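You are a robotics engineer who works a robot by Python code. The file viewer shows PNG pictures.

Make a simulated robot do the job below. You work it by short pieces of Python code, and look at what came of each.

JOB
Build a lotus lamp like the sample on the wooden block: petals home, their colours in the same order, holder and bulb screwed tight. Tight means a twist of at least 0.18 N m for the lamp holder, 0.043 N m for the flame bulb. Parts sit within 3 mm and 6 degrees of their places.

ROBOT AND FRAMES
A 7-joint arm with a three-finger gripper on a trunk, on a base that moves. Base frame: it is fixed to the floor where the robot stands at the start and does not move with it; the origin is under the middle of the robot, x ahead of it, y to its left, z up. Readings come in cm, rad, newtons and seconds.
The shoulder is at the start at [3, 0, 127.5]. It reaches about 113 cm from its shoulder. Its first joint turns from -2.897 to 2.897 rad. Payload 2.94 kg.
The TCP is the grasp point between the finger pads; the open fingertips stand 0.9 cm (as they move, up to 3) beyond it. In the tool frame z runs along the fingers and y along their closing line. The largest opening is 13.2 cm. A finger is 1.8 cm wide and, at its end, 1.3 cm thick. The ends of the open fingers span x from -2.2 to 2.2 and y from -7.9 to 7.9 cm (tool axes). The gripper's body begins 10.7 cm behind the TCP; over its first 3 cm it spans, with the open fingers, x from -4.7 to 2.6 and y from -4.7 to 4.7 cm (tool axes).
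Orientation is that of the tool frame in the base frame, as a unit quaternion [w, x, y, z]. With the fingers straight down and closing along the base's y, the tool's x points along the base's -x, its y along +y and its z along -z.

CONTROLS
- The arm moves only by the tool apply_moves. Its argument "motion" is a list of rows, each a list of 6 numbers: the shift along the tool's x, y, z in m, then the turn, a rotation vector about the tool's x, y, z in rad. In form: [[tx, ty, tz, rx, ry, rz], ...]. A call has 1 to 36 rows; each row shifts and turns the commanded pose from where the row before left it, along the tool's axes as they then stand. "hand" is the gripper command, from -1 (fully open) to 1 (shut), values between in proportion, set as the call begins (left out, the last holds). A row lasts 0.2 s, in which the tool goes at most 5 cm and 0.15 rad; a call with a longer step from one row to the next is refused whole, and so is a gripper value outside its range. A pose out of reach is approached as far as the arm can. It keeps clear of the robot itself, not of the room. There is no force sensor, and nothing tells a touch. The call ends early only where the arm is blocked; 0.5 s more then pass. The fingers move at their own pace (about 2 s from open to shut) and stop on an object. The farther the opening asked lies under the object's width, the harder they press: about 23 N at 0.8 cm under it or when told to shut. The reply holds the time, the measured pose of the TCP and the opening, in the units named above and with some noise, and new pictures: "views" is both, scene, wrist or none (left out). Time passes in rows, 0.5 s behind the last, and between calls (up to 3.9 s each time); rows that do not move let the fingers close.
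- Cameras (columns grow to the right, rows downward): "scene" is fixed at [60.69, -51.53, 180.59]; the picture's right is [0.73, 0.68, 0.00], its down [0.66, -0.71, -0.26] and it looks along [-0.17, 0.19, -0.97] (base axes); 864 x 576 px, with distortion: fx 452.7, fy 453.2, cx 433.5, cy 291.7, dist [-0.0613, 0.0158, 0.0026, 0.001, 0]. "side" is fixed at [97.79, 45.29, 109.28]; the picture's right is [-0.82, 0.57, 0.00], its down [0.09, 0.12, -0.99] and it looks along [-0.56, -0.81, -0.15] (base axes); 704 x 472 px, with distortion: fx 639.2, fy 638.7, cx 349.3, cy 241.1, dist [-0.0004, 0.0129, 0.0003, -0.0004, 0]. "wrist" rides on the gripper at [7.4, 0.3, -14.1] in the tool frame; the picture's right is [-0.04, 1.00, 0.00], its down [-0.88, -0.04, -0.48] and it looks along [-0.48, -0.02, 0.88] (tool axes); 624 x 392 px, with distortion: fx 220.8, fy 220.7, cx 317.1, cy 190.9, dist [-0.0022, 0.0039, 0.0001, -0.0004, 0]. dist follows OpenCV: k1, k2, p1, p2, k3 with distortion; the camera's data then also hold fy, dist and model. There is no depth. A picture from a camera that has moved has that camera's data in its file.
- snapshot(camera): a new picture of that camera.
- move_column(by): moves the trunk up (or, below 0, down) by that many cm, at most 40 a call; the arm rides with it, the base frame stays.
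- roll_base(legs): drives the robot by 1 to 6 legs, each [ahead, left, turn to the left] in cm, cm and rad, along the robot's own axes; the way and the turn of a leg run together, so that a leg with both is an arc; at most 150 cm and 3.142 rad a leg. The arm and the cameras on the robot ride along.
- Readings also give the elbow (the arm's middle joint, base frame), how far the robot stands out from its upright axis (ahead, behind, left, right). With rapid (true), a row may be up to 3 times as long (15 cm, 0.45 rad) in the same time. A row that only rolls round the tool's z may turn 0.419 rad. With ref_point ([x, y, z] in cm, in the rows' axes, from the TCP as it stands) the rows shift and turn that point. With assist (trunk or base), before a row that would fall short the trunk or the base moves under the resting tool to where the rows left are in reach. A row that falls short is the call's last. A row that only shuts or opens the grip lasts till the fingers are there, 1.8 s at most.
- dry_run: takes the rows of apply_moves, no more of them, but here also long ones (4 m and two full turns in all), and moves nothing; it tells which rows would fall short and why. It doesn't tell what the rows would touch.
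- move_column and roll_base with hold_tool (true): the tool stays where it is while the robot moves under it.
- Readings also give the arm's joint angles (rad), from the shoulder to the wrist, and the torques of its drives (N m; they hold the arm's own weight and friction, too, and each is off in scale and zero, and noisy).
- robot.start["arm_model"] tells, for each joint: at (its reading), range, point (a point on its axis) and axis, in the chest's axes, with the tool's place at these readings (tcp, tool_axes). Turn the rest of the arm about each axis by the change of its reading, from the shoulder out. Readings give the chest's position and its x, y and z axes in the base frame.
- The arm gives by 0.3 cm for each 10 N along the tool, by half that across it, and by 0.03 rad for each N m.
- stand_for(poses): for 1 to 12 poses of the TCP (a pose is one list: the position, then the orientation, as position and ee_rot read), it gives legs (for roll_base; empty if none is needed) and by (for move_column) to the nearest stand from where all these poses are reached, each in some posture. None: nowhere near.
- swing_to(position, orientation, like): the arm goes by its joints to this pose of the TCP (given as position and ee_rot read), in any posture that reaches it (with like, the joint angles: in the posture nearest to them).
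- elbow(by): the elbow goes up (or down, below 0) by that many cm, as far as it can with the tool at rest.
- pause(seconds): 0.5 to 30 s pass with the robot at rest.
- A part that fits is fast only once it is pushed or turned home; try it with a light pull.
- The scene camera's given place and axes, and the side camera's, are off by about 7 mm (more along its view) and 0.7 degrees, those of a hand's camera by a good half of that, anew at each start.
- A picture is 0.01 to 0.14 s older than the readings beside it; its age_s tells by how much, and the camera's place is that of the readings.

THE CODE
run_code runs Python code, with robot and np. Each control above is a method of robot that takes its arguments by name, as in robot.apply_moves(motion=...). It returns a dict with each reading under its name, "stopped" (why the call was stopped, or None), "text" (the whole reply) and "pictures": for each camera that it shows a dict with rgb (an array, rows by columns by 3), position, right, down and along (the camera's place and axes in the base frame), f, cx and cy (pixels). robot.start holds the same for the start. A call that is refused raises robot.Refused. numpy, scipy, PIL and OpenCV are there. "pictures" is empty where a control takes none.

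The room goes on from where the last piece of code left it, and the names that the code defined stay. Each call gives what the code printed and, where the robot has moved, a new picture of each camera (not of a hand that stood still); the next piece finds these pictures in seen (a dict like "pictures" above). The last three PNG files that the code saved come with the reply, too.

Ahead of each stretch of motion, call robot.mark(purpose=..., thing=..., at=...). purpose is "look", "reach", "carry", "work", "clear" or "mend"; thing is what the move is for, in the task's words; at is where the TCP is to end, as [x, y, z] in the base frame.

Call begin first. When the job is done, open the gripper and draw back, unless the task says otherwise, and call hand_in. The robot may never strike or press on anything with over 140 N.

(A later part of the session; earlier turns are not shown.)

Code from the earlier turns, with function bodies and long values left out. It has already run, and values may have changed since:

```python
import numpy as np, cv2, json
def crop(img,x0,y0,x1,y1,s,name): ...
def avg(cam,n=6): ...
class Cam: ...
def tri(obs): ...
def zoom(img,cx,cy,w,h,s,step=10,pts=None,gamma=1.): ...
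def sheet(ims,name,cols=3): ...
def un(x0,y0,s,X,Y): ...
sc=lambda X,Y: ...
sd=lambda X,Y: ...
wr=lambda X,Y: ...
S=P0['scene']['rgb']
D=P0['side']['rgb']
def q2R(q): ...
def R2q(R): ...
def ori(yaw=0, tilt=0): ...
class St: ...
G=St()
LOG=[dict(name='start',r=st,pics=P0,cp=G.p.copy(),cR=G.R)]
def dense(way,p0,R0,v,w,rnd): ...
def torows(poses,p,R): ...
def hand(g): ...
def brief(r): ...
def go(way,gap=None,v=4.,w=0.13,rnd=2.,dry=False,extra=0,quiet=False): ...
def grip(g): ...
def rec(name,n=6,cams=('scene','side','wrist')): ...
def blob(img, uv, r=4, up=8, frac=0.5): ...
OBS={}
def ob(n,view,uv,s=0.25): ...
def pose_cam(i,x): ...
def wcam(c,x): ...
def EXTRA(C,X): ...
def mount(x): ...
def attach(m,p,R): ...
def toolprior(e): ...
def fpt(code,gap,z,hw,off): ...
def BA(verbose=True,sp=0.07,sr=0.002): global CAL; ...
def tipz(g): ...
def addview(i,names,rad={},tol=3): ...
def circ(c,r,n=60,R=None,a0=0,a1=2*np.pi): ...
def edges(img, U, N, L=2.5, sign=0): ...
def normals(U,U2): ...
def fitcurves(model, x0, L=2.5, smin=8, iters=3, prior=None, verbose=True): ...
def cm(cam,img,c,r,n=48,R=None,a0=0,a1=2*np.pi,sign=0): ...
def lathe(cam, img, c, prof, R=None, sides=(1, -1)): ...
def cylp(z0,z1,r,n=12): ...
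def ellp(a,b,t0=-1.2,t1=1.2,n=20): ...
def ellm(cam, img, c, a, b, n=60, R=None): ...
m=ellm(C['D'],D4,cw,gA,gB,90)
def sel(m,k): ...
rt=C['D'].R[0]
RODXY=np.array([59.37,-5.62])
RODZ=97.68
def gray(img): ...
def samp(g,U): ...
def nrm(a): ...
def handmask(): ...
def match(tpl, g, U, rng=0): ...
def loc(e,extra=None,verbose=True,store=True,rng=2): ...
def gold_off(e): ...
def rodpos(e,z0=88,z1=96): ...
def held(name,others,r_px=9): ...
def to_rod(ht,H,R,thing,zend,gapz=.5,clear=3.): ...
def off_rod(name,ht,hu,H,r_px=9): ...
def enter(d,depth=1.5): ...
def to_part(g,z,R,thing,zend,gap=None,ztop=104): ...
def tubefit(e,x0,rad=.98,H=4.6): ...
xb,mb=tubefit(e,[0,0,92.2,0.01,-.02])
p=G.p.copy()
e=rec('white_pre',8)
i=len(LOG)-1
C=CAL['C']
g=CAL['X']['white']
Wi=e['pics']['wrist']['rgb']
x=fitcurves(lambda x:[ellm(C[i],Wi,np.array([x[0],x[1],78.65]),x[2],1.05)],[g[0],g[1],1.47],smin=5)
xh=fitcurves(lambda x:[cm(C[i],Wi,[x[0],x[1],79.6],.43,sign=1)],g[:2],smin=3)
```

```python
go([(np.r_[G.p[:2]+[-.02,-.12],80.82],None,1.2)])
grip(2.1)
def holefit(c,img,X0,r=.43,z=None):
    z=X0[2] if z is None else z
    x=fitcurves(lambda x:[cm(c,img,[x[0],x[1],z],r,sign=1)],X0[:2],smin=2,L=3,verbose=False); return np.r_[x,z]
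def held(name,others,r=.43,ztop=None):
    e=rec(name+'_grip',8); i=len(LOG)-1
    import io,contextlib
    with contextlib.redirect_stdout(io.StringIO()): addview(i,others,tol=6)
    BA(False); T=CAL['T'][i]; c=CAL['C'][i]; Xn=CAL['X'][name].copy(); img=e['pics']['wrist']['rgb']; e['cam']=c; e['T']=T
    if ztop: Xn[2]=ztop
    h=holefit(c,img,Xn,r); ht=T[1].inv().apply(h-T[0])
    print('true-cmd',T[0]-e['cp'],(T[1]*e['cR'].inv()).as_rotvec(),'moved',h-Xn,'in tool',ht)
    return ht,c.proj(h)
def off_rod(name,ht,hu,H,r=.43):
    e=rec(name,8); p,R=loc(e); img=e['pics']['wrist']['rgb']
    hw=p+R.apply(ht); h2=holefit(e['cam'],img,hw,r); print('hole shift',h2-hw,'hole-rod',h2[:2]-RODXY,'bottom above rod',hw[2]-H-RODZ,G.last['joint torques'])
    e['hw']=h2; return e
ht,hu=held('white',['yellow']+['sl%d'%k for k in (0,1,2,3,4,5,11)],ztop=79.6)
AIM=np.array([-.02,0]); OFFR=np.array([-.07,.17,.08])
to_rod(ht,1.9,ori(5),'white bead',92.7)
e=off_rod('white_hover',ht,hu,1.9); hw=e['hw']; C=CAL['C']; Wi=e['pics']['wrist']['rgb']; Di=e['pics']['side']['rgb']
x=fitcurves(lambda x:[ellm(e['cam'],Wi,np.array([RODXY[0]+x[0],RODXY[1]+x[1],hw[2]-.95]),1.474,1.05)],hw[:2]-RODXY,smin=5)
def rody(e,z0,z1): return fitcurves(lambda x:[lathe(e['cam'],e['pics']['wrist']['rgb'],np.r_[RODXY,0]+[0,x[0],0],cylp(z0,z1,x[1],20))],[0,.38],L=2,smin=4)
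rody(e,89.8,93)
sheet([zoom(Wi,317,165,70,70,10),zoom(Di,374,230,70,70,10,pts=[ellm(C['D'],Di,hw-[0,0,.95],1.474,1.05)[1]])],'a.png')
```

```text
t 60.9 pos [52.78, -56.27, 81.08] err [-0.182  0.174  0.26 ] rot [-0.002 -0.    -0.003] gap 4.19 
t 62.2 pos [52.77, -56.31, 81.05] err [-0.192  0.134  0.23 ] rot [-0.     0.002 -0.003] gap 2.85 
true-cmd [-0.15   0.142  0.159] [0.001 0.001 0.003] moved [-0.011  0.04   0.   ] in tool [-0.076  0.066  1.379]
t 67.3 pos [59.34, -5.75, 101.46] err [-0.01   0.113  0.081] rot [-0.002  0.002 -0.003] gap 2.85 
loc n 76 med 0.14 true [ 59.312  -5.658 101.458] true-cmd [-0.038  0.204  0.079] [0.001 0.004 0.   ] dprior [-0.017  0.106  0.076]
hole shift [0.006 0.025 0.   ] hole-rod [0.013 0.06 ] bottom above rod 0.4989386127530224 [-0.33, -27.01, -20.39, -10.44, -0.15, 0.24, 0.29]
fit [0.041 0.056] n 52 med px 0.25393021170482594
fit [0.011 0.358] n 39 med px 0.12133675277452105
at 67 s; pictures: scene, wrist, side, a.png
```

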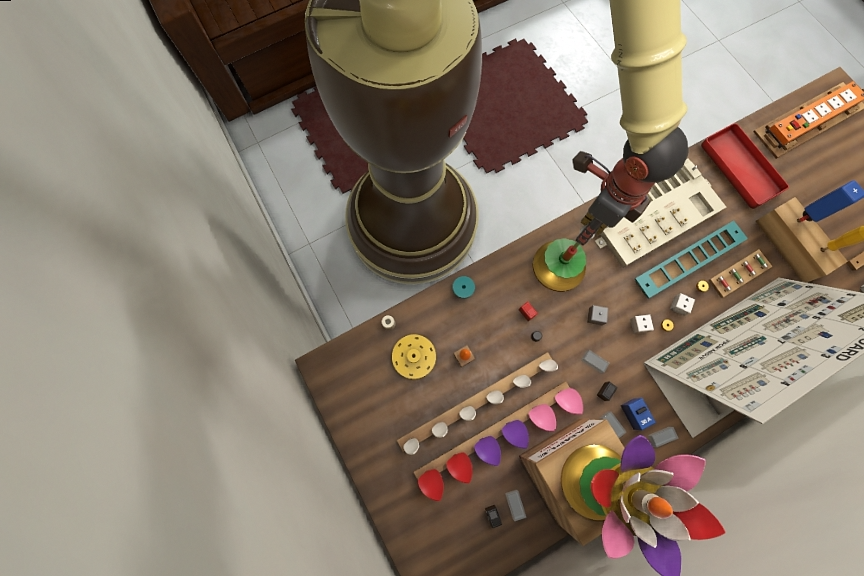

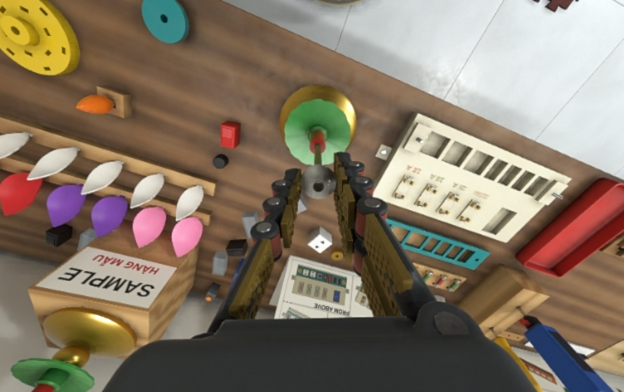

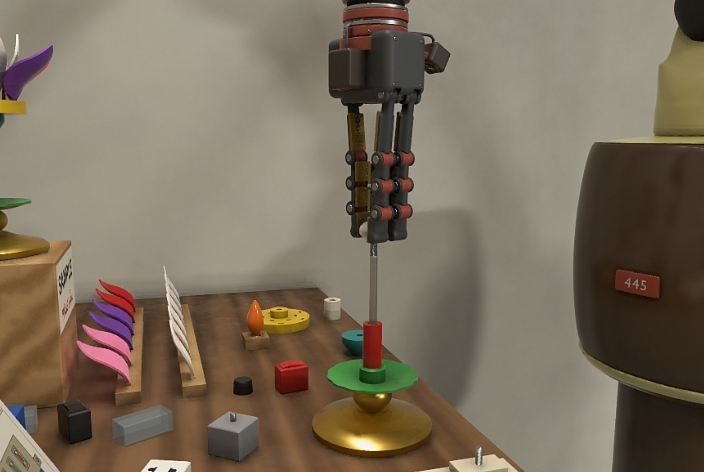

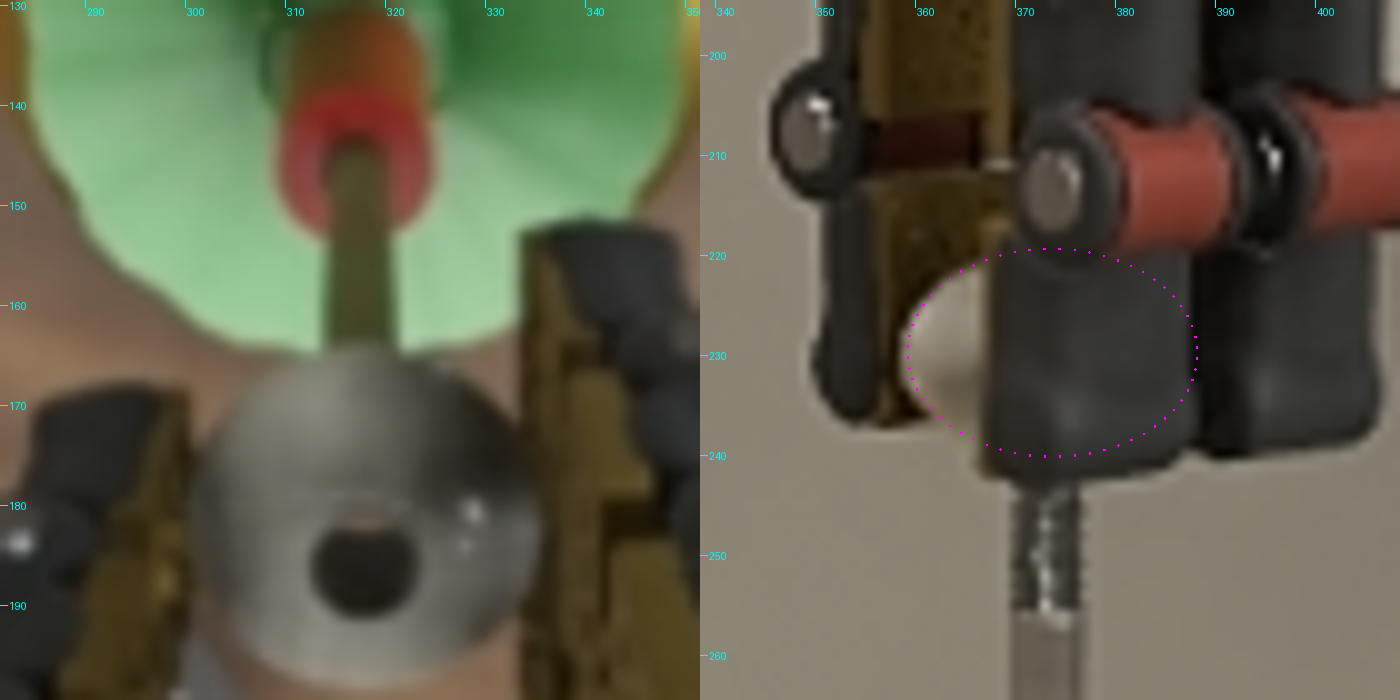

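```python
enter([-.02,-.0],2.4)
e=off_rod('white_in',ht,hu,1.9)
sheet([zoom(e['pics']['wrist']['rgb'],317,170,70,70,10),zoom(e['pics']['side']['rgb'],374,250,70,70,10,pts=[ellm(C['D'],Di,e['hw']-[0,0,.95],1.474,1.05)[1]])],'a.png')
```

```text
t 69.2 pos [59.24, -5.64, 99.11] err [-0.09   0.223  0.131] rot [-0.002  0.002 -0.003] gap 2.85 
loc n 73 med 0.14 true [59.241 -5.744 99.02 ] true-cmd [-0.088  0.119  0.041] [0.002 0.004 0.   ] dprior [-0.007 -0.045 -0.024]
hole shift [-0.019  0.006  0.   ] hole-rod [-0.082 -0.042] bottom above rod -1.9386962916019002 [0.8, -27.98, -18.81, -8.35, -0.62, 0.65, 0.3]
at 69 s; pictures: scene, wrist, side, a.png
```

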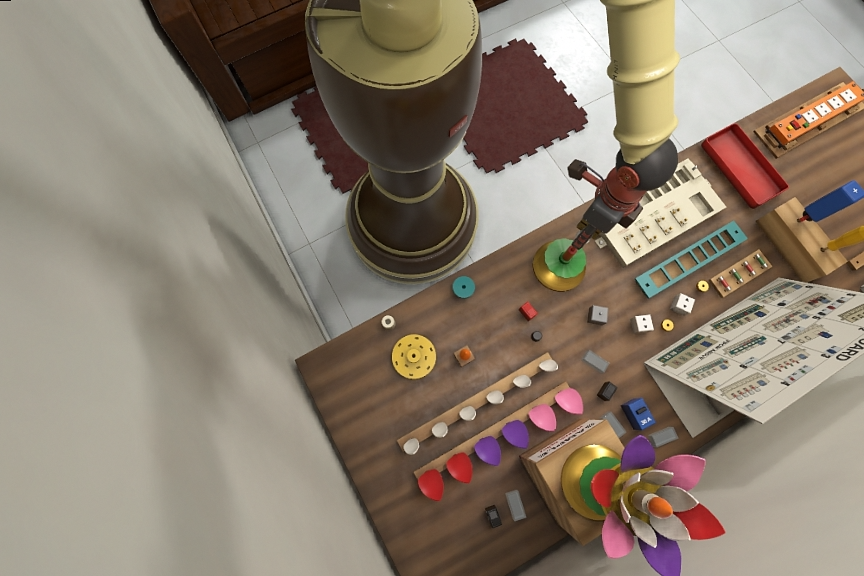

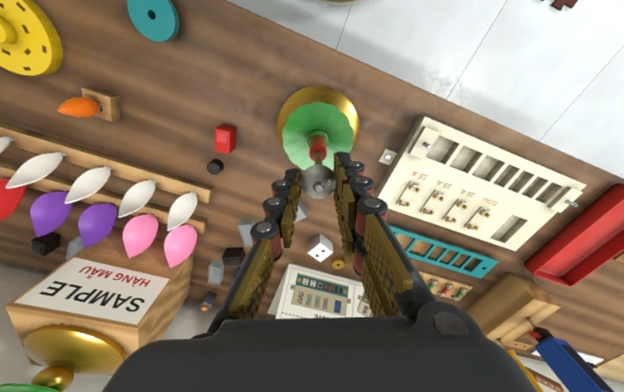

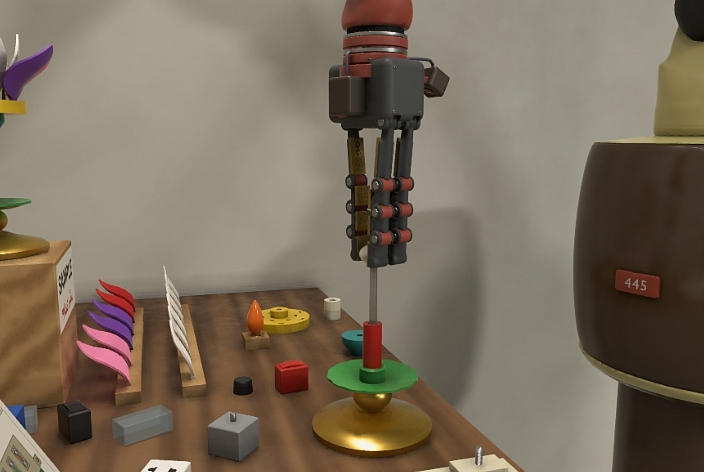

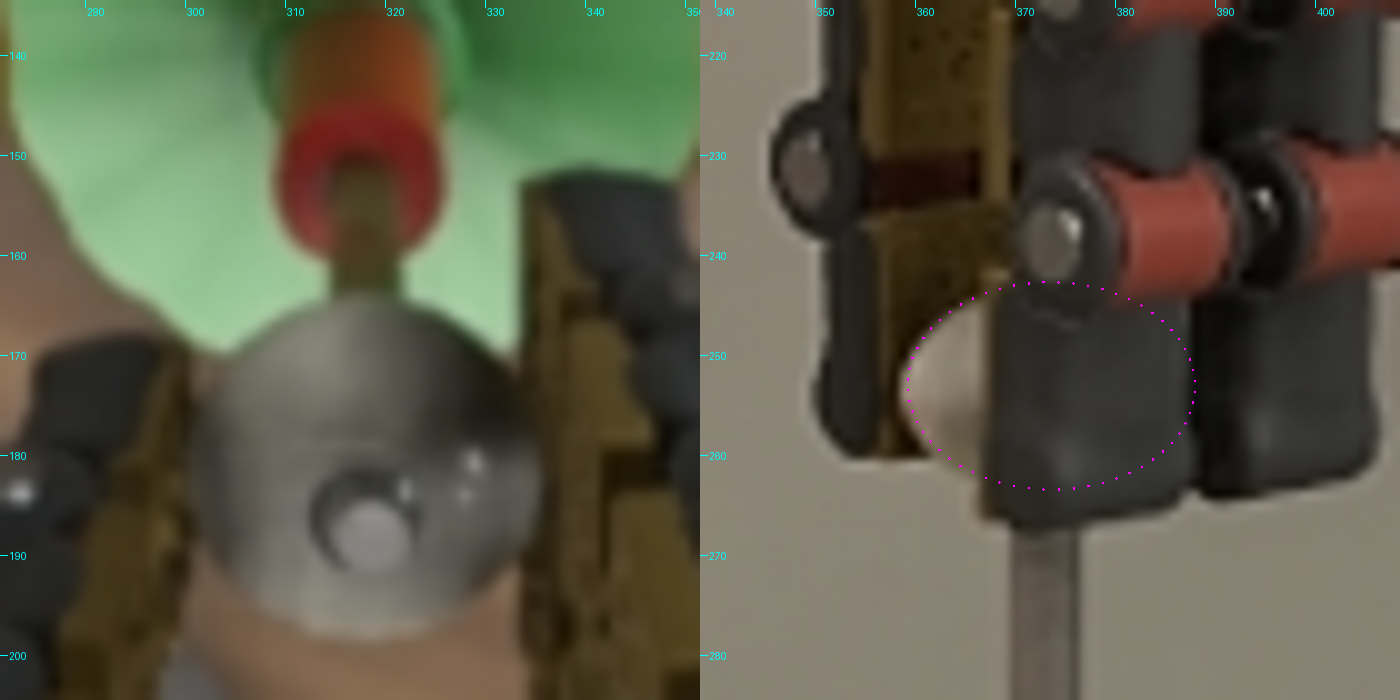

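```python
p=G.p+[.06,.04,0]
go([(p+[0,0,-1],None,.8),([p[0],p[1],92.78],None,1.6)],rnd=1.5)
robot.mark(purpose='clear',thing='white bead',at=[p[0],p[1],103])
grip(3.8)
g=CAL['X']['teal']; to_part(g,85,ori(5),'teal cup',81.8,gap=6.6)
e=rec('teal_pre',8); i=len(LOG)-1
addview(i,['yellow','holder','teal']+['sl%d'%k for k in (0,1,2,5,6,7,8)],tol=5); BA(False); print(CAL['T'][i][0],CAL['T'][i][0]-e['cp'],CAL['X']['teal'])
```

```text
t 70.9 pos [59.22, -5.7, 92.82] err [-0.17   0.123  0.04 ] rot [-0.002  0.002 -0.003] gap 2.85 
t 71.9 pos [59.15, -5.88, 92.8] err [-0.24  -0.057  0.02 ] rot [-0.002  0.004 -0.001] gap 3.8 
t 75.8 pos [46.46, -25.82, 85.14] err [-0.129  0.18   0.21 ] rot [-0.002  0.004 -0.001] gap 6.62 
yellow [109.913 183.363] [ 0.988 -0.186] True
holder [73.472 69.42 ] [2.021 0.111] True
teal [315.725 169.767] [ 0.572 -0.037] True
sl0 [147.562 156.862] [ 0.931 -0.159] True
sl1 [163.664 195.262] [ 0.809 -0.092] True
sl2 [137.494 213.088] [ 0.79  -0.184] True
sl5 [ 98.572 136.116] [ 1.129 -0.182] True
sl6 [122.705 155.388] [ 1.062 -0.164] True
sl7 [146.553 177.205] [ 0.901 -0.246] True
sl8 [142.811 197.901] [ 0.753 -0.28 ] True
[ 46.505 -25.822  85.033] [-0.084  0.178  0.103] [ 46.46  -25.874  80.5  ]
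at 76 s; pictures: scene, wrist, side
```

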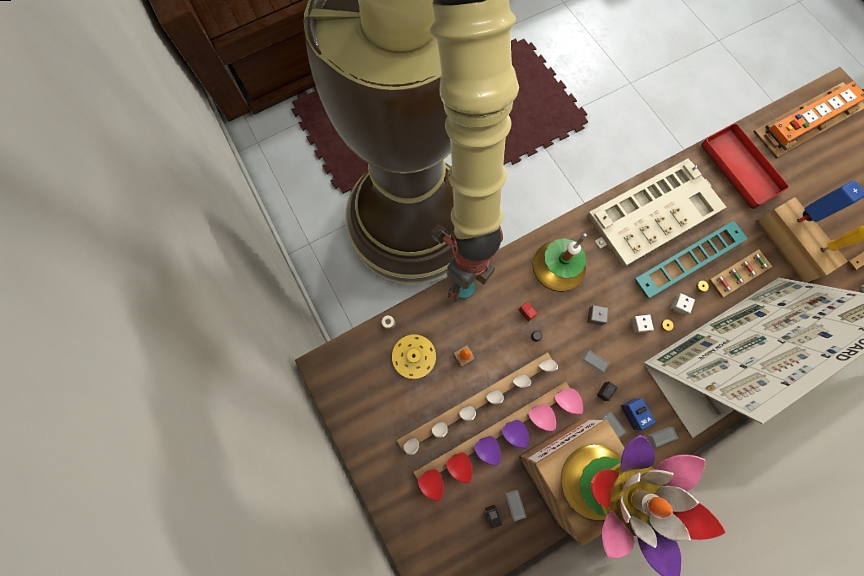

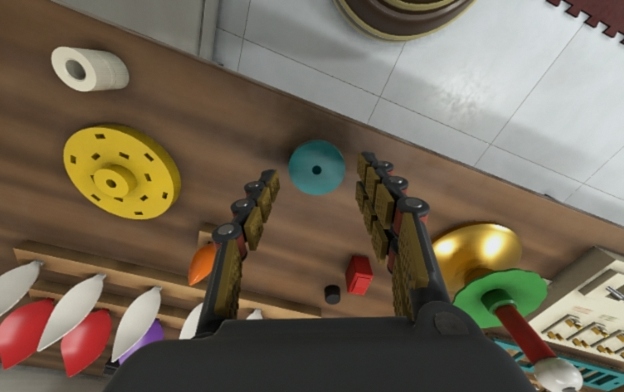

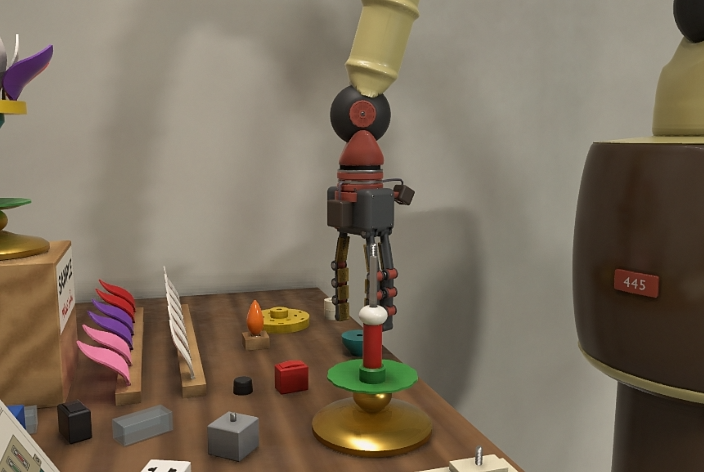

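```python
go([(np.r_[G.p[:2]+[-.05,-.07],81.95],None,1.2)])
grip(4.4)
ht,hu=held('teal',['yellow','holder']+['sl%d'%k for k in (0,1,2,5,6,7,8)])
AIM=np.array([0,0]); OFFR=np.array([-.08,.125,.08])
to_rod(ht,2.8,ori(5),'teal cup',95.7)
e=off_rod('teal_hover',ht,hu,2.8); hw=e['hw']; C=CAL['C']; Wi=e['pics']['wrist']['rgb']; Di=e['pics']['side']['rgb']
print('true-cmd',e['T'][0]-e['cp'])
x=fitcurves(lambda x:[cm(e['cam'],Wi,np.array([RODXY[0]+x[0],RODXY[1]+x[1],hw[2]]),2.6)],hw[:2]-RODXY,smin=5)
sheet([zoom(Wi,317,175,100,100,7),zoom(Di,374,230,70,70,10,pts=[C['D'].proj(circ(hw-[0,0,dz],r_)) for dz,r_ in[(0,2.6),(2.8,1.1)]])],'a.png')
```

```text
t 77.1 pos [46.38, -25.96, 82.16] err [-0.159  0.11   0.21 ] rot [-0.004  0.004 -0.001] gap 6.62 
t 78.4 pos [46.41, -25.98, 82.17] err [-0.129  0.09   0.22 ] rot [-0.002  0.004 -0.001] gap 4.92 
true-cmd [-0.078  0.084  0.168] [0.002 0.004 0.002] moved [ 0.016 -0.088  0.   ] in tool [-0.016  0.021  1.619]
t 82.6 pos [59.38, -5.74, 102.67] err [-0.056  0.028  0.151] rot [-0.     0.004 -0.001] gap 4.92 
loc n 78 med 0.12 true [ 59.397  -5.714 102.628] true-cmd [-0.039  0.053  0.109] [-0.     0.004 -0.   ] dprior [ 0.012 -0.051 -0.051]
hole shift [-0.002 -0.001  0.   ] hole-rod [ 0.032 -0.073] bottom above rod 0.5290805986900153 [-0.2, -27.3, -21.0, -9.69, -0.19, 0.29, 0.4]
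true-cmd [-0.039  0.053  0.109]
fit [ 0.014 -0.064] n 37 med px 0.23531518364483783
at 83 s; pictures: scene, wrist, side, a.png
```

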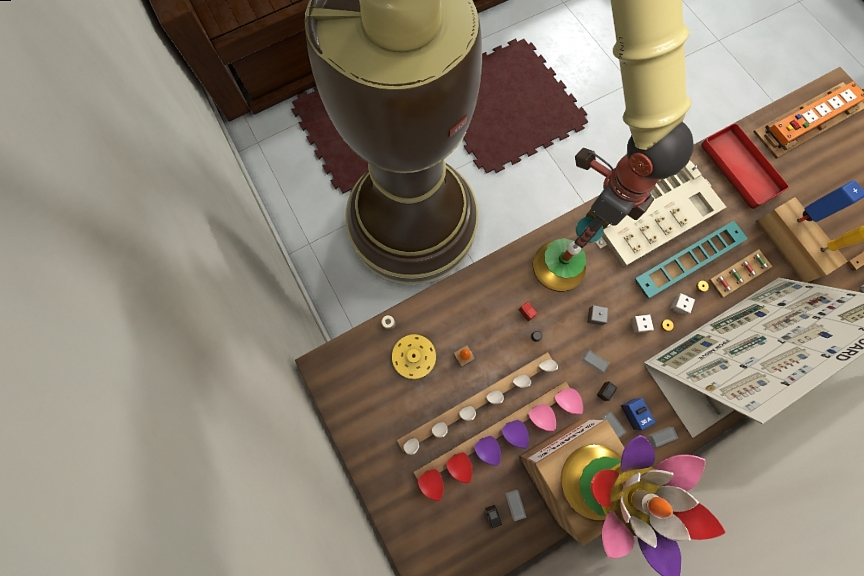

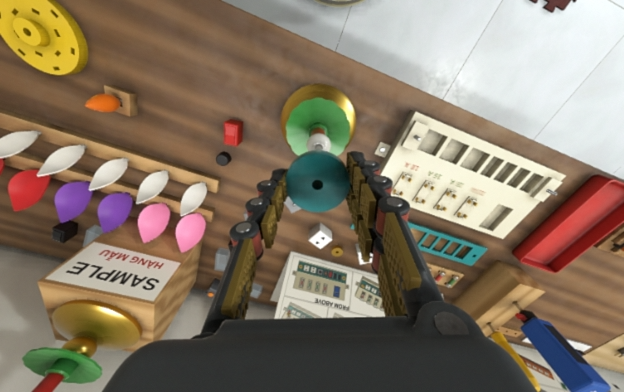

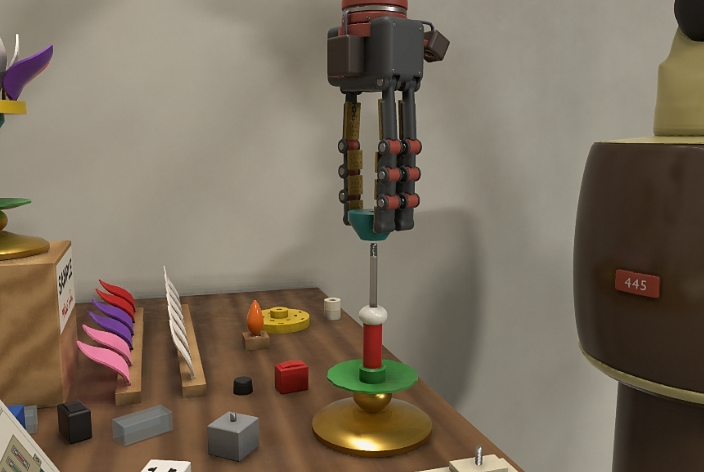

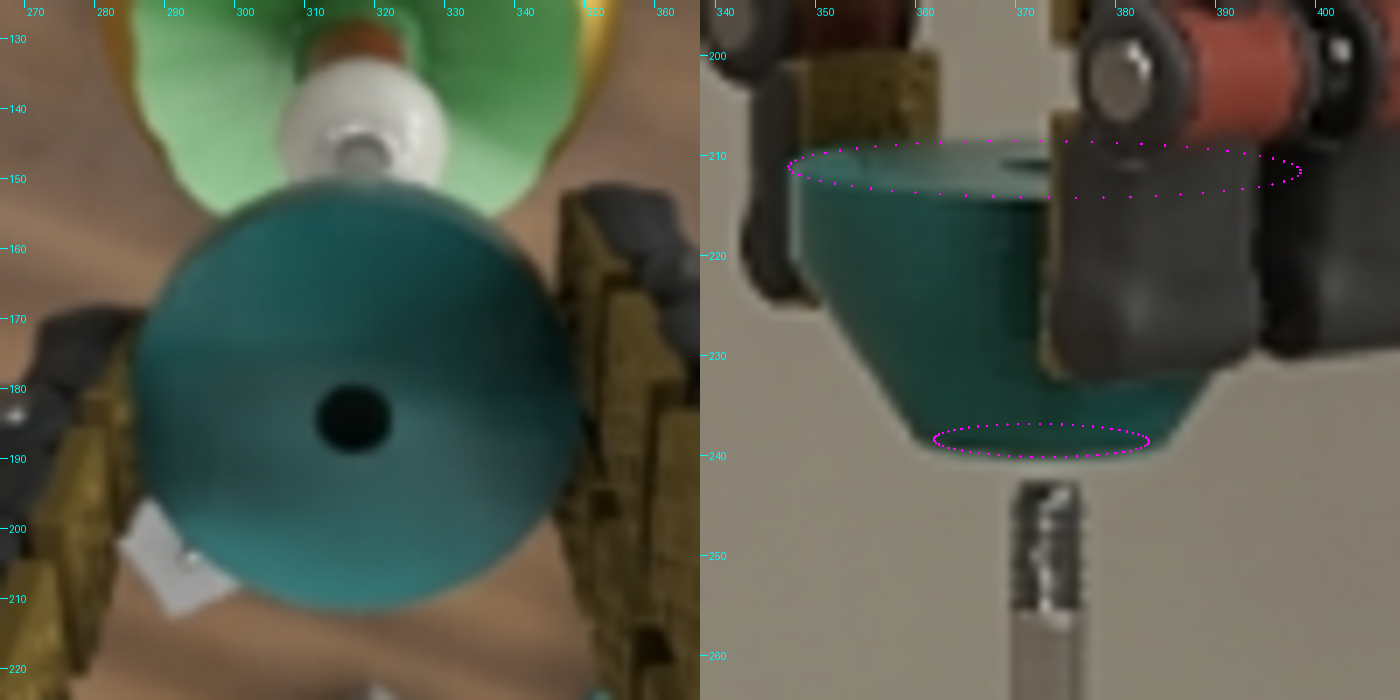

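```python
enter([0,.035],2.6)
e=off_rod('teal_in',ht,hu,2.8)
sheet([zoom(e['pics']['wrist']['rgb'],317,175,100,100,7),zoom(e['pics']['side']['rgb'],374,250,70,70,10,pts=[C['D'].proj(circ(e['hw']-[0,0,dz],r_)) for dz,r_ in[(0,2.6),(2.8,1.1)]])],'a.png')
```

```text
t 84.4 pos [59.45, -5.66, 100.09] err [0.014 0.073 0.171] rot [-0.     0.002 -0.001] gap 4.92 
loc n 73 med 0.14 true [ 59.368  -5.662 100.057] true-cmd [-0.068  0.071  0.138] [ 0.     0.006 -0.001] dprior [-0.029 -0.039 -0.004]
hole shift [-0.001  0.001  0.   ] hole-rod [ 0.002 -0.018] bottom above rod -2.0419808239172283 [0.49, -26.63, -20.39, -9.52, -0.29, 0.73, 0.31]
at 84 s; pictures: scene, wrist, side, a.png
```

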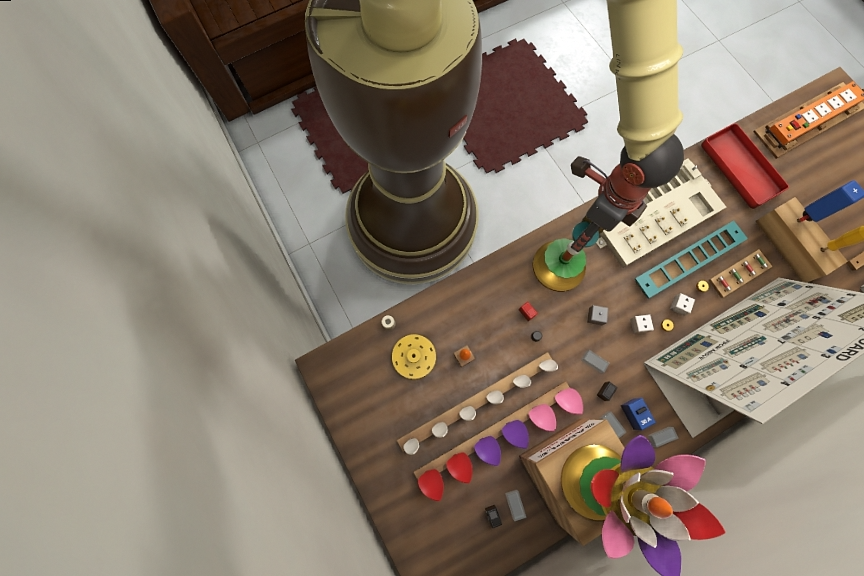

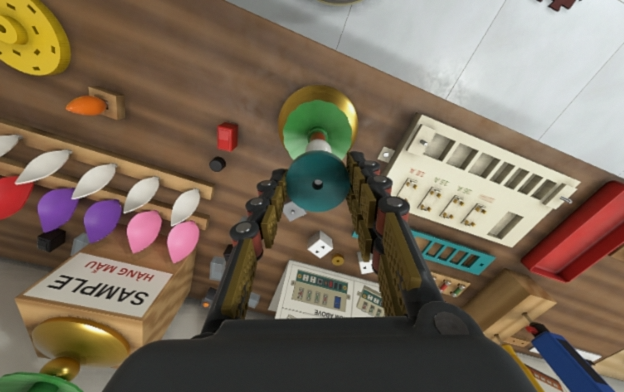

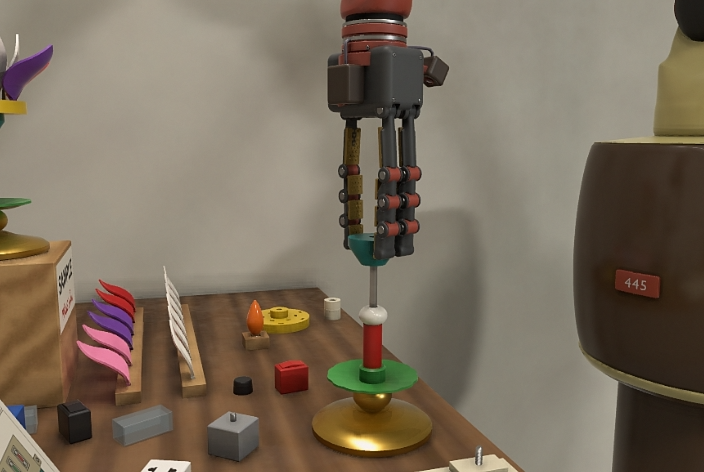

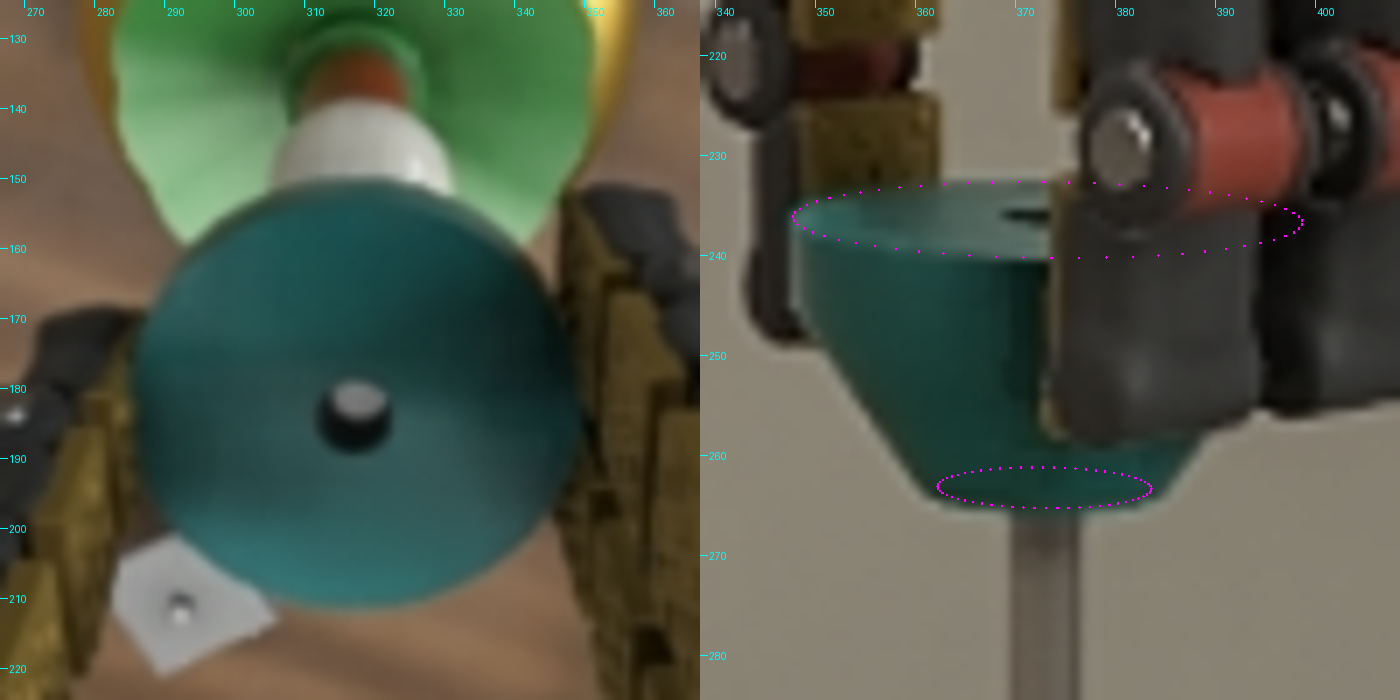

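```python
p=G.p+[0,.0,0]
go([(p+[0,0,-1],None,.8),([p[0],p[1],95.76],None,1.4)],rnd=1.5)
robot.mark(purpose='clear',thing='teal cup',at=[p[0],p[1],103])
grip(5.8)
g=CAL['X']['yellow']; to_part(g,85,ori(5),'yellow hub',82.3,gap=4.4,ztop=103.5)
e=rec('yellow_pre',10); i=len(LOG)-1
addview(i,['yellow','holder']+['sl%d'%k for k in (0,4,5,6,7,11)],tol=5); BA(False); print(CAL['T'][i][0],CAL['T'][i][0]-e['cp'],CAL['X']['yellow'],CAL['X']['sl0'])
g=CAL['X']['yellow']; C=CAL['C']
x=fitcurves(lambda x:[cm(C[v],LOG[v]['pics']['wrist']['rgb'],g,x[0]) for v in C if not isinstance(v,str) and LOG[v]['name'] in('white_grip','green_grip','red_grip')],[1.5],smin=3)
zoom(e['pics']['wrist']['rgb'],317,165,130,130,7).save('a.png')
```

```text
t 85.8 pos [59.38, -5.67, 95.99] err [-0.056  0.063  0.23 ] rot [-0.     0.004 -0.001] gap 4.92 
t 86.6 pos [59.4, -5.8, 95.89] err [-0.036 -0.067  0.13 ] rot [-0.     0.004  0.001] gap 5.76 
t 90.5 pos [49.13, -45.52, 85.39] err [ 0.026 -0.101  0.46 ] rot [ 0.     0.    -0.001] gap 4.96 
yellow [319.27  166.283] [9.544 2.636] False
holder [349.214  44.886] [-0.097  2.265] True
sl0 [357.353 139.29 ] [-1.014  0.432] True
sl4 [279.849 141.958] [-0.194  0.017] True
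sl5 [317.767 117.376] [-0.648 -0.011] True
sl6 [332.899 137.708] [-0.773 -0.087] True
sl7 [346.635 160.789] [-1.953  8.902] False
sl11 [303.971 138.638] [-0.537 -0.3  ] True
[ 49.07  -45.461  85.588] [-0.034 -0.043  0.658] [ 48.985 -45.303  80.302] [ 46.575 -41.878  79.109]
fit [1.494] n 127 med px 0.13072349275945855
at 91 s; pictures: scene, wrist, side, a.png
```

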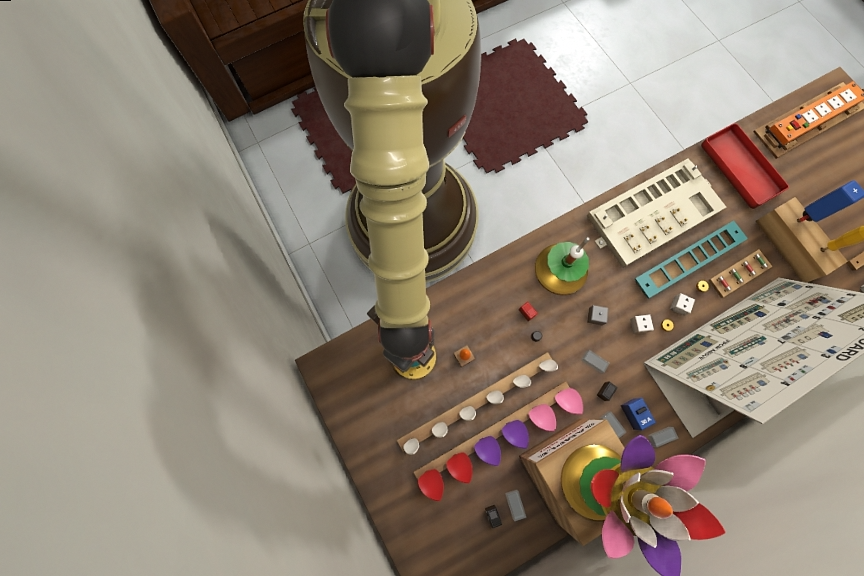

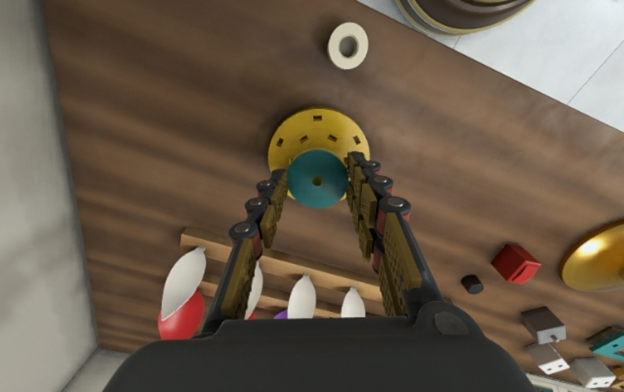

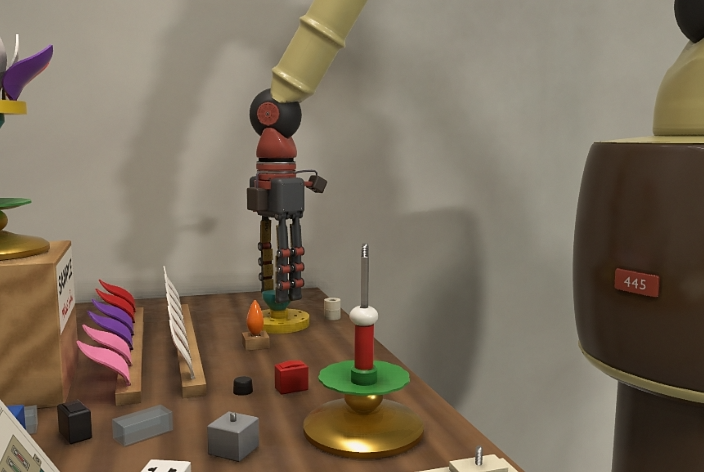

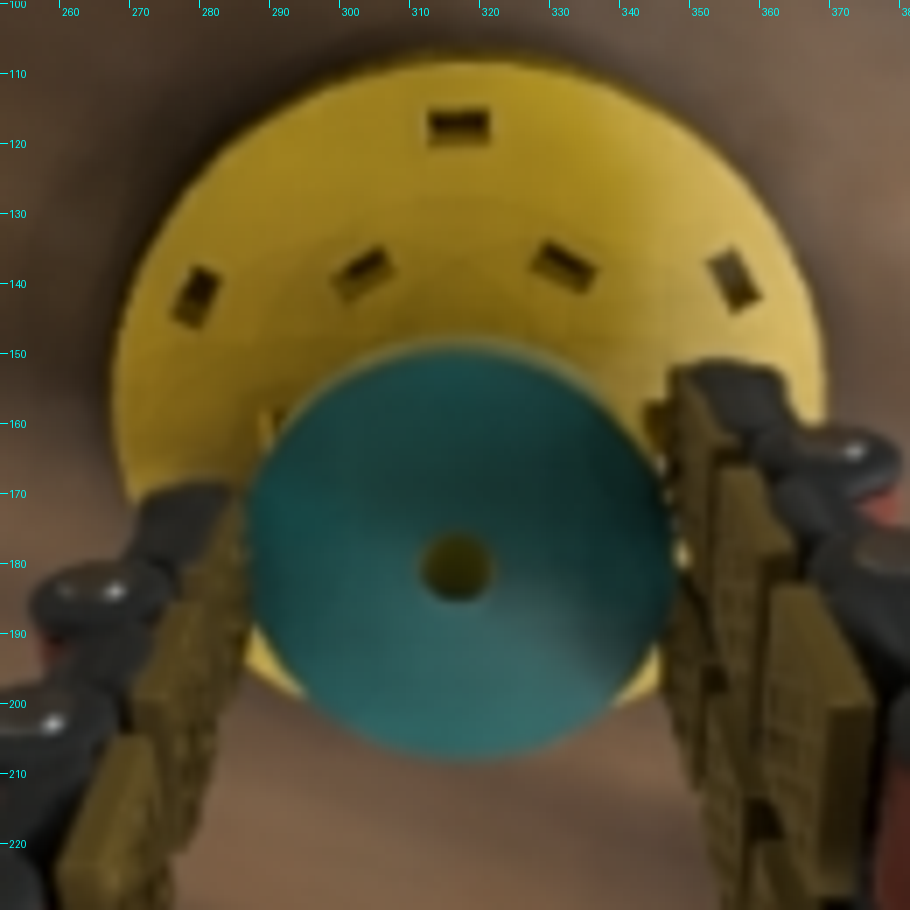

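```python
for n in OBS: OBS[n].pop(i,None)
BA(False); C=CAL['C']
Si=e['pics']['scene']['rgb']; Di=e['pics']['side']['rgb']
def rodfit(Si,Di,x0,z0=92,z1=96):
    return fitcurves(lambda x:[cm(C['S'],Si,[x[0],x[1],78.3],6.37,50,a0=-np.pi*1.15,a1=.1),lathe(C['D'],Di,np.array([x[0],x[1],0]),cylp(z0,z1,.385,40))],x0,smin=4,L=3)
x_old=rodfit(S,D,RODXY)
print(C['S'].onz(np.array([562.3,268.3]),78.3), C['S'].onz(np.array([559.3,266]),78.3))
x_new=rodfit(Si,Di,RODXY+[1.0,0.0])
x_new=rodfit(Si,Di,x_new)
RODXY0=RODXY.copy(); RODXY=RODXY0+x_new-x_old; print(RODXY)
sheet([zoom(Si,565,260,90,90,7,pts=[C['S'].proj(circ([*x_new,78.3],6.37)),C['S'].proj([*RODXY,RODZ])]),zoom(Di,365,345,210,210,3,pts=[C['D'].proj([*RODXY,RODZ])])],'a.png')
```

```text
fit [59.383 -5.567] n 129 med px 0.12609956918217183
[60.495 -5.691 78.3  ] [59.6   -5.735 78.3  ]
fit [60.304 -5.834] n 130 med px 0.12576339030260028
fit [60.305 -5.834] n 130 med px 0.12576321424048112
[60.291 -5.887]
at 91 s; pictures: a.png
```

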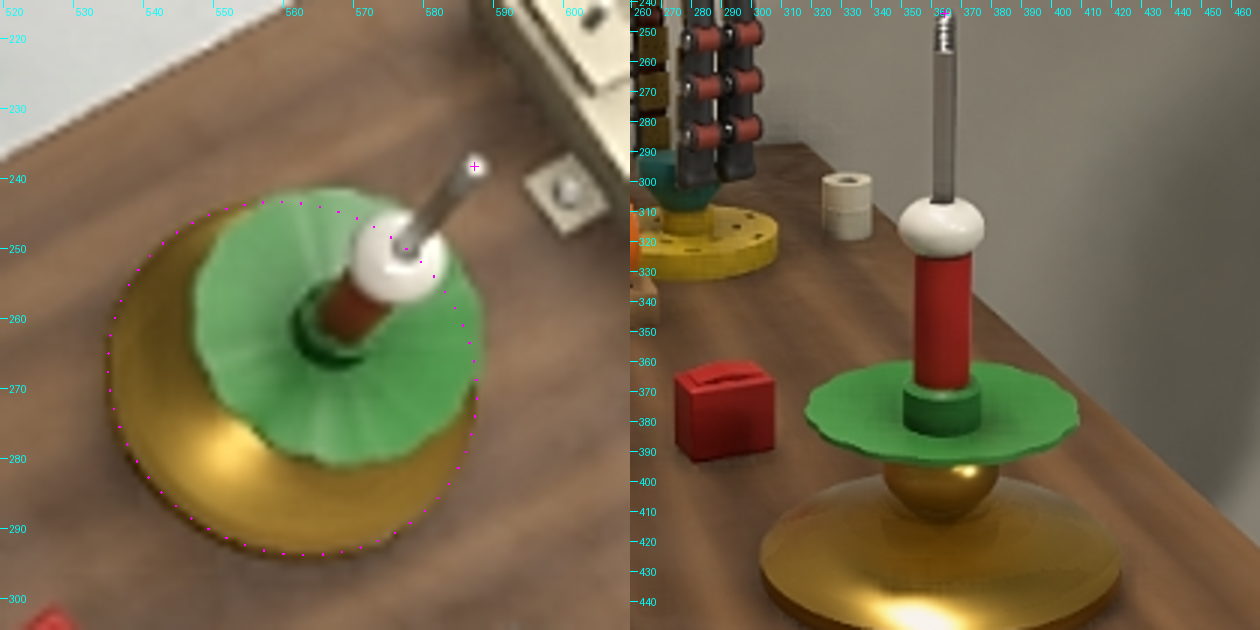

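```python
robot.mark(purpose='mend',thing='teal cup',at=[G.p[0],G.p[1],84.6])
go([(G.p+[0,0,-.0],None)],gap=5.9,extra=2,rnd=1)
go([(G.p+[0,0,-.45],None,.3)],rnd=1)
grip(4.2)
CAL['X']['teal2']=np.r_[CAL['X']['yellow'][:2],CAL['X']['yellow'][2]+2.8]
e=rec('teal2_grip',8); i=len(LOG)-1
addview(i,['holder']+['sl%d'%k for k in (0,4,5)],tol=5); BA(False); c=CAL['C'][i]; T_=CAL['T'][i]; Wi=e['pics']['wrist']['rgb']; zt=CAL['X']['yellow'][2]+2.8
h0=c.onz(blob(Wi,(317,184),9),zt); h=holefit(c,Wi,h0); ht=T_[1].inv().apply(h-T_[0]); print(T_[0]-e['cp'],h,ht)
x=fitcurves(lambda x:[cm(c,Wi,[x[0],x[1],x[2]],2.6,a0=-1.2,a1=1.4)],h,smin=5)
sheet([zoom(Wi,317,175,100,100,7),zoom(e['pics']['side']['rgb'],280,300,70,70,10)],'a.png')
```

```text
t 92.6 pos [49.08, -45.37, 85.01] err [-0.024  0.049  0.08 ] rot [-0.     0.002 -0.001] gap 5.92 
t 93.5 pos [49.02, -45.37, 84.57] err [-0.084  0.049  0.09 ] rot [-0.004  0.002 -0.003] gap 5.92 
t 94.8 pos [49.02, -45.33, 84.59] err [-0.084  0.089  0.11 ] rot [ 0.     0.    -0.003] gap 4.88 
holder [347.44   44.854] [1.316 1.614] True
sl0 [356.256 142.809] [ 0.092 -0.152] True
sl4 [275.884 145.431] [ 0.685 -0.437] True
sl5 [315.089 120.147] [ 0.334 -0.28 ] True
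[-0.095  0.119  0.196] [ 49.254 -45.264  83.108] [-0.246  0.014  1.568]
fit [ 49.453 -45.256  82.832] n 47 med px 0.11389186212031417
at 95 s; pictures: scene, wrist, side, a.png
```

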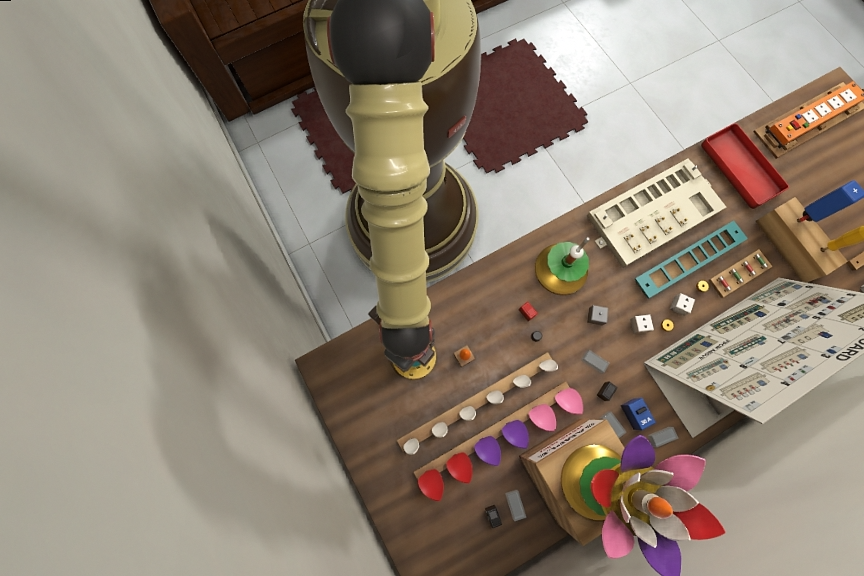

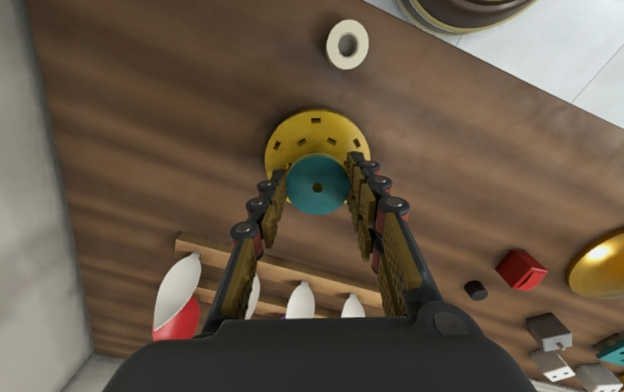

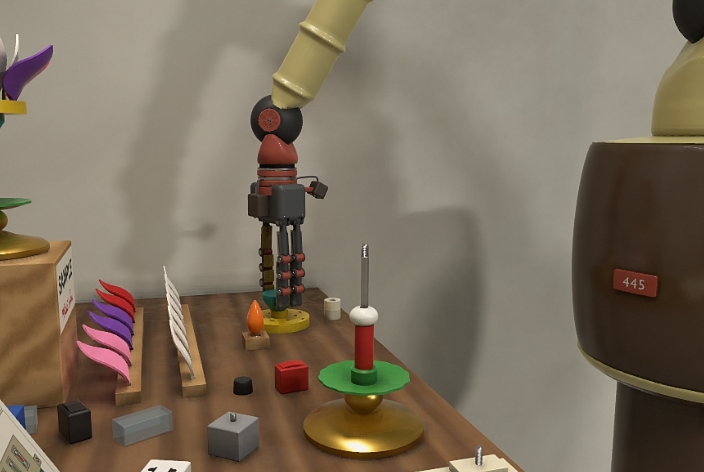

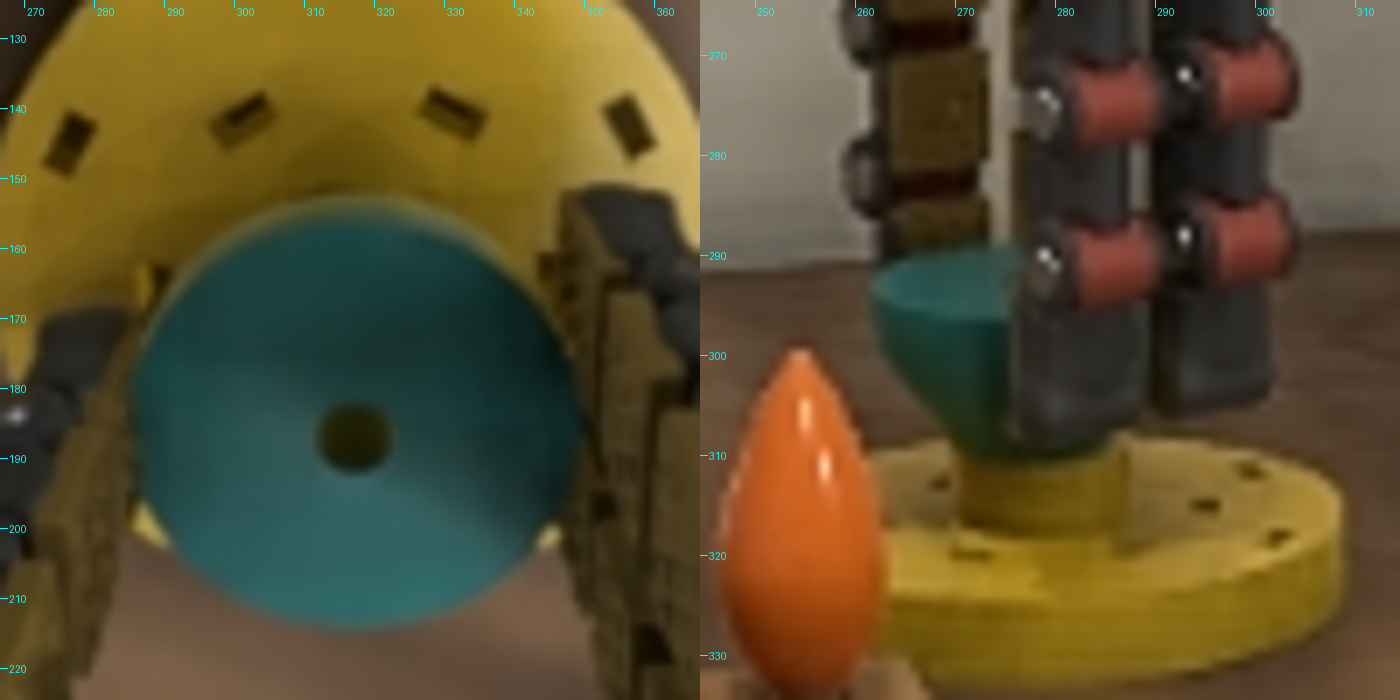

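```python
for n in OBS: OBS[n].pop(i,None)
BA(False); C=CAL['C']; ht=np.array([-.245,.014,1.55])
_mark=robot.mark
def to_rod(ht,H,R,thing,zend,gapz=.5,clear=3.,purpose='carry'):
    tgt=np.r_[RODXY+AIM,RODZ+H+gapz]-R.apply(ht)-OFFR; p=G.p.copy()
    robot.mark(purpose=purpose,thing=thing,at=[tgt[0],tgt[1],zend])
    d=tgt[:2]-p[:2]; L=np.linalg.norm(d); zt=tgt[2]+clear
    go([([p[0],p[1],p[2]+8],None),(np.r_[tgt[:2]-d/L*min(11,L*.7),zt],R),([tgt[0],tgt[1],zt],None),(tgt,None,1.2)])
OFFR=np.array([-.07,.125,.1])
to_rod(ht,2.8,ori(5),'teal cup',95.7,purpose='mend')
e=off_rod('teal_hover2',ht,None,2.8); hw=e['hw']; Wi=e['pics']['wrist']['rgb']; Di=e['pics']['side']['rgb']
def cupside(e):
    Di=e['pics']['side']['rgb']; hw=e['hw']; z=np.linspace(.15,.7,10)
    return fitcurves(lambda x:[lathe(C['D'],Di,np.r_[RODXY,hw[2]-2.8]+rt*x[0],np.c_[z,x[1]+.72*z,0*z+.72])],[0,1.25],L=2.5)
cupside(e)
def rodside(e,z0=92,z1=96): return fitcurves(lambda x:[lathe(C['D'],e['pics']['side']['rgb'],np.r_[RODXY,0]+rt*x[0],cylp(z0,z1,x[1],20))],[0,.39],L=2,smin=4)
rodside(e)
def beadfit(e): return fitcurves(lambda x:[sel(m:=ellm(e['cam'],e['pics']['wrist']['rgb'],np.array([x[0],x[1],90.4]),1.474,1.05),m[1][:,1]<147)],RODXY,smin=5)
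print(beadfit(e)-RODXY); eh=[l for l in LOG if l['name']=='teal_hover'][0]; RODXY,tmp=RODXY0,RODXY; print('before',beadfit(eh)-RODXY); cupside(eh); rodside(eh); RODXY=tmp
sheet([zoom(Wi,317,175,100,100,7),zoom(Di,365,230,70,70,10,pts=[C['D'].proj(circ(hw-[0,0,dz],r_)) for dz,r_ in[(0,2.6),(2.8,1.25)]])],'a.png')
```

```text
t 99.4 pos [60.05, -6.12, 102.42] err [-0.069 -0.073 -0.01 ] rot [-0.     0.002 -0.003] gap 4.88 
loc n 76 med 0.13 true [ 60.046  -5.979 102.465] true-cmd [-0.072  0.068  0.035] [-0.     0.002  0.001] dprior [-0.005  0.065  0.055]
hole shift [-0.012  0.002  0.   ] hole-rod [-0.017 -0.055] bottom above rod 0.43484997071234943 [-0.48, -27.21, -20.32, -9.82, -0.27, 0.19, 0.31]
fit [-0.007  1.204] n 20 med px 0.0664839366769393
fit [0.021 0.394] n 40 med px 0.1178665947961983
fit [60.265 -5.906] n 28 med px 0.12401396299132124
[-0.026 -0.02 ]
Traceback (most recent call last):
  File "code43", line 20, in <module>
    print(beadfit(e)-RODXY); eh=[l for l in LOG if l['name']=='teal_hover'][0]; RODXY,tmp=RODXY0,RODXY; print('before',beadfit(eh)-RODXY); cupside(eh); rodside(eh); RODXY=tmp
                                                                                                                       ~~~~~~~^^^^
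  File "code43", line 19, in beadfit
    def beadfit(e): return fitcurves(lambda x:[sel(m:=ellm(e['cam'],e['pics']['wrist']['rgb'],np.array([x[0],x[1],90.4]),1.474,1.05),m[1][:,1]<147)],RODXY,smin=5)
                           ~~~~~~~~~^^^^^^^^^^^^^^^^^^^^^^^^^^^^^^^^^^^^^^^^^^^^^^^^^^^^^^^^^^^^^^^^^^^^^^^^^^^^^^^^^^^^^^^^^^^^^^^^^^^^^^^^^^^^^^^^^^^^^^^^^^^^^^
  File "code13", line 33, in fitcurves
    s=least_squares(f,x,loss='cauchy',f_scale=1.5); x=s.x
  File "code13", line 30, in f
    o=[((m[1]-E)*N).sum(1)[k]/.2 for m,(E,N,k) in zip(model(y),tg)]
         ~~~~^~
ValueError: operands could not be broadcast together with shapes (36,2) (32,2)
at 99 s; pictures: scene, wrist, side
```

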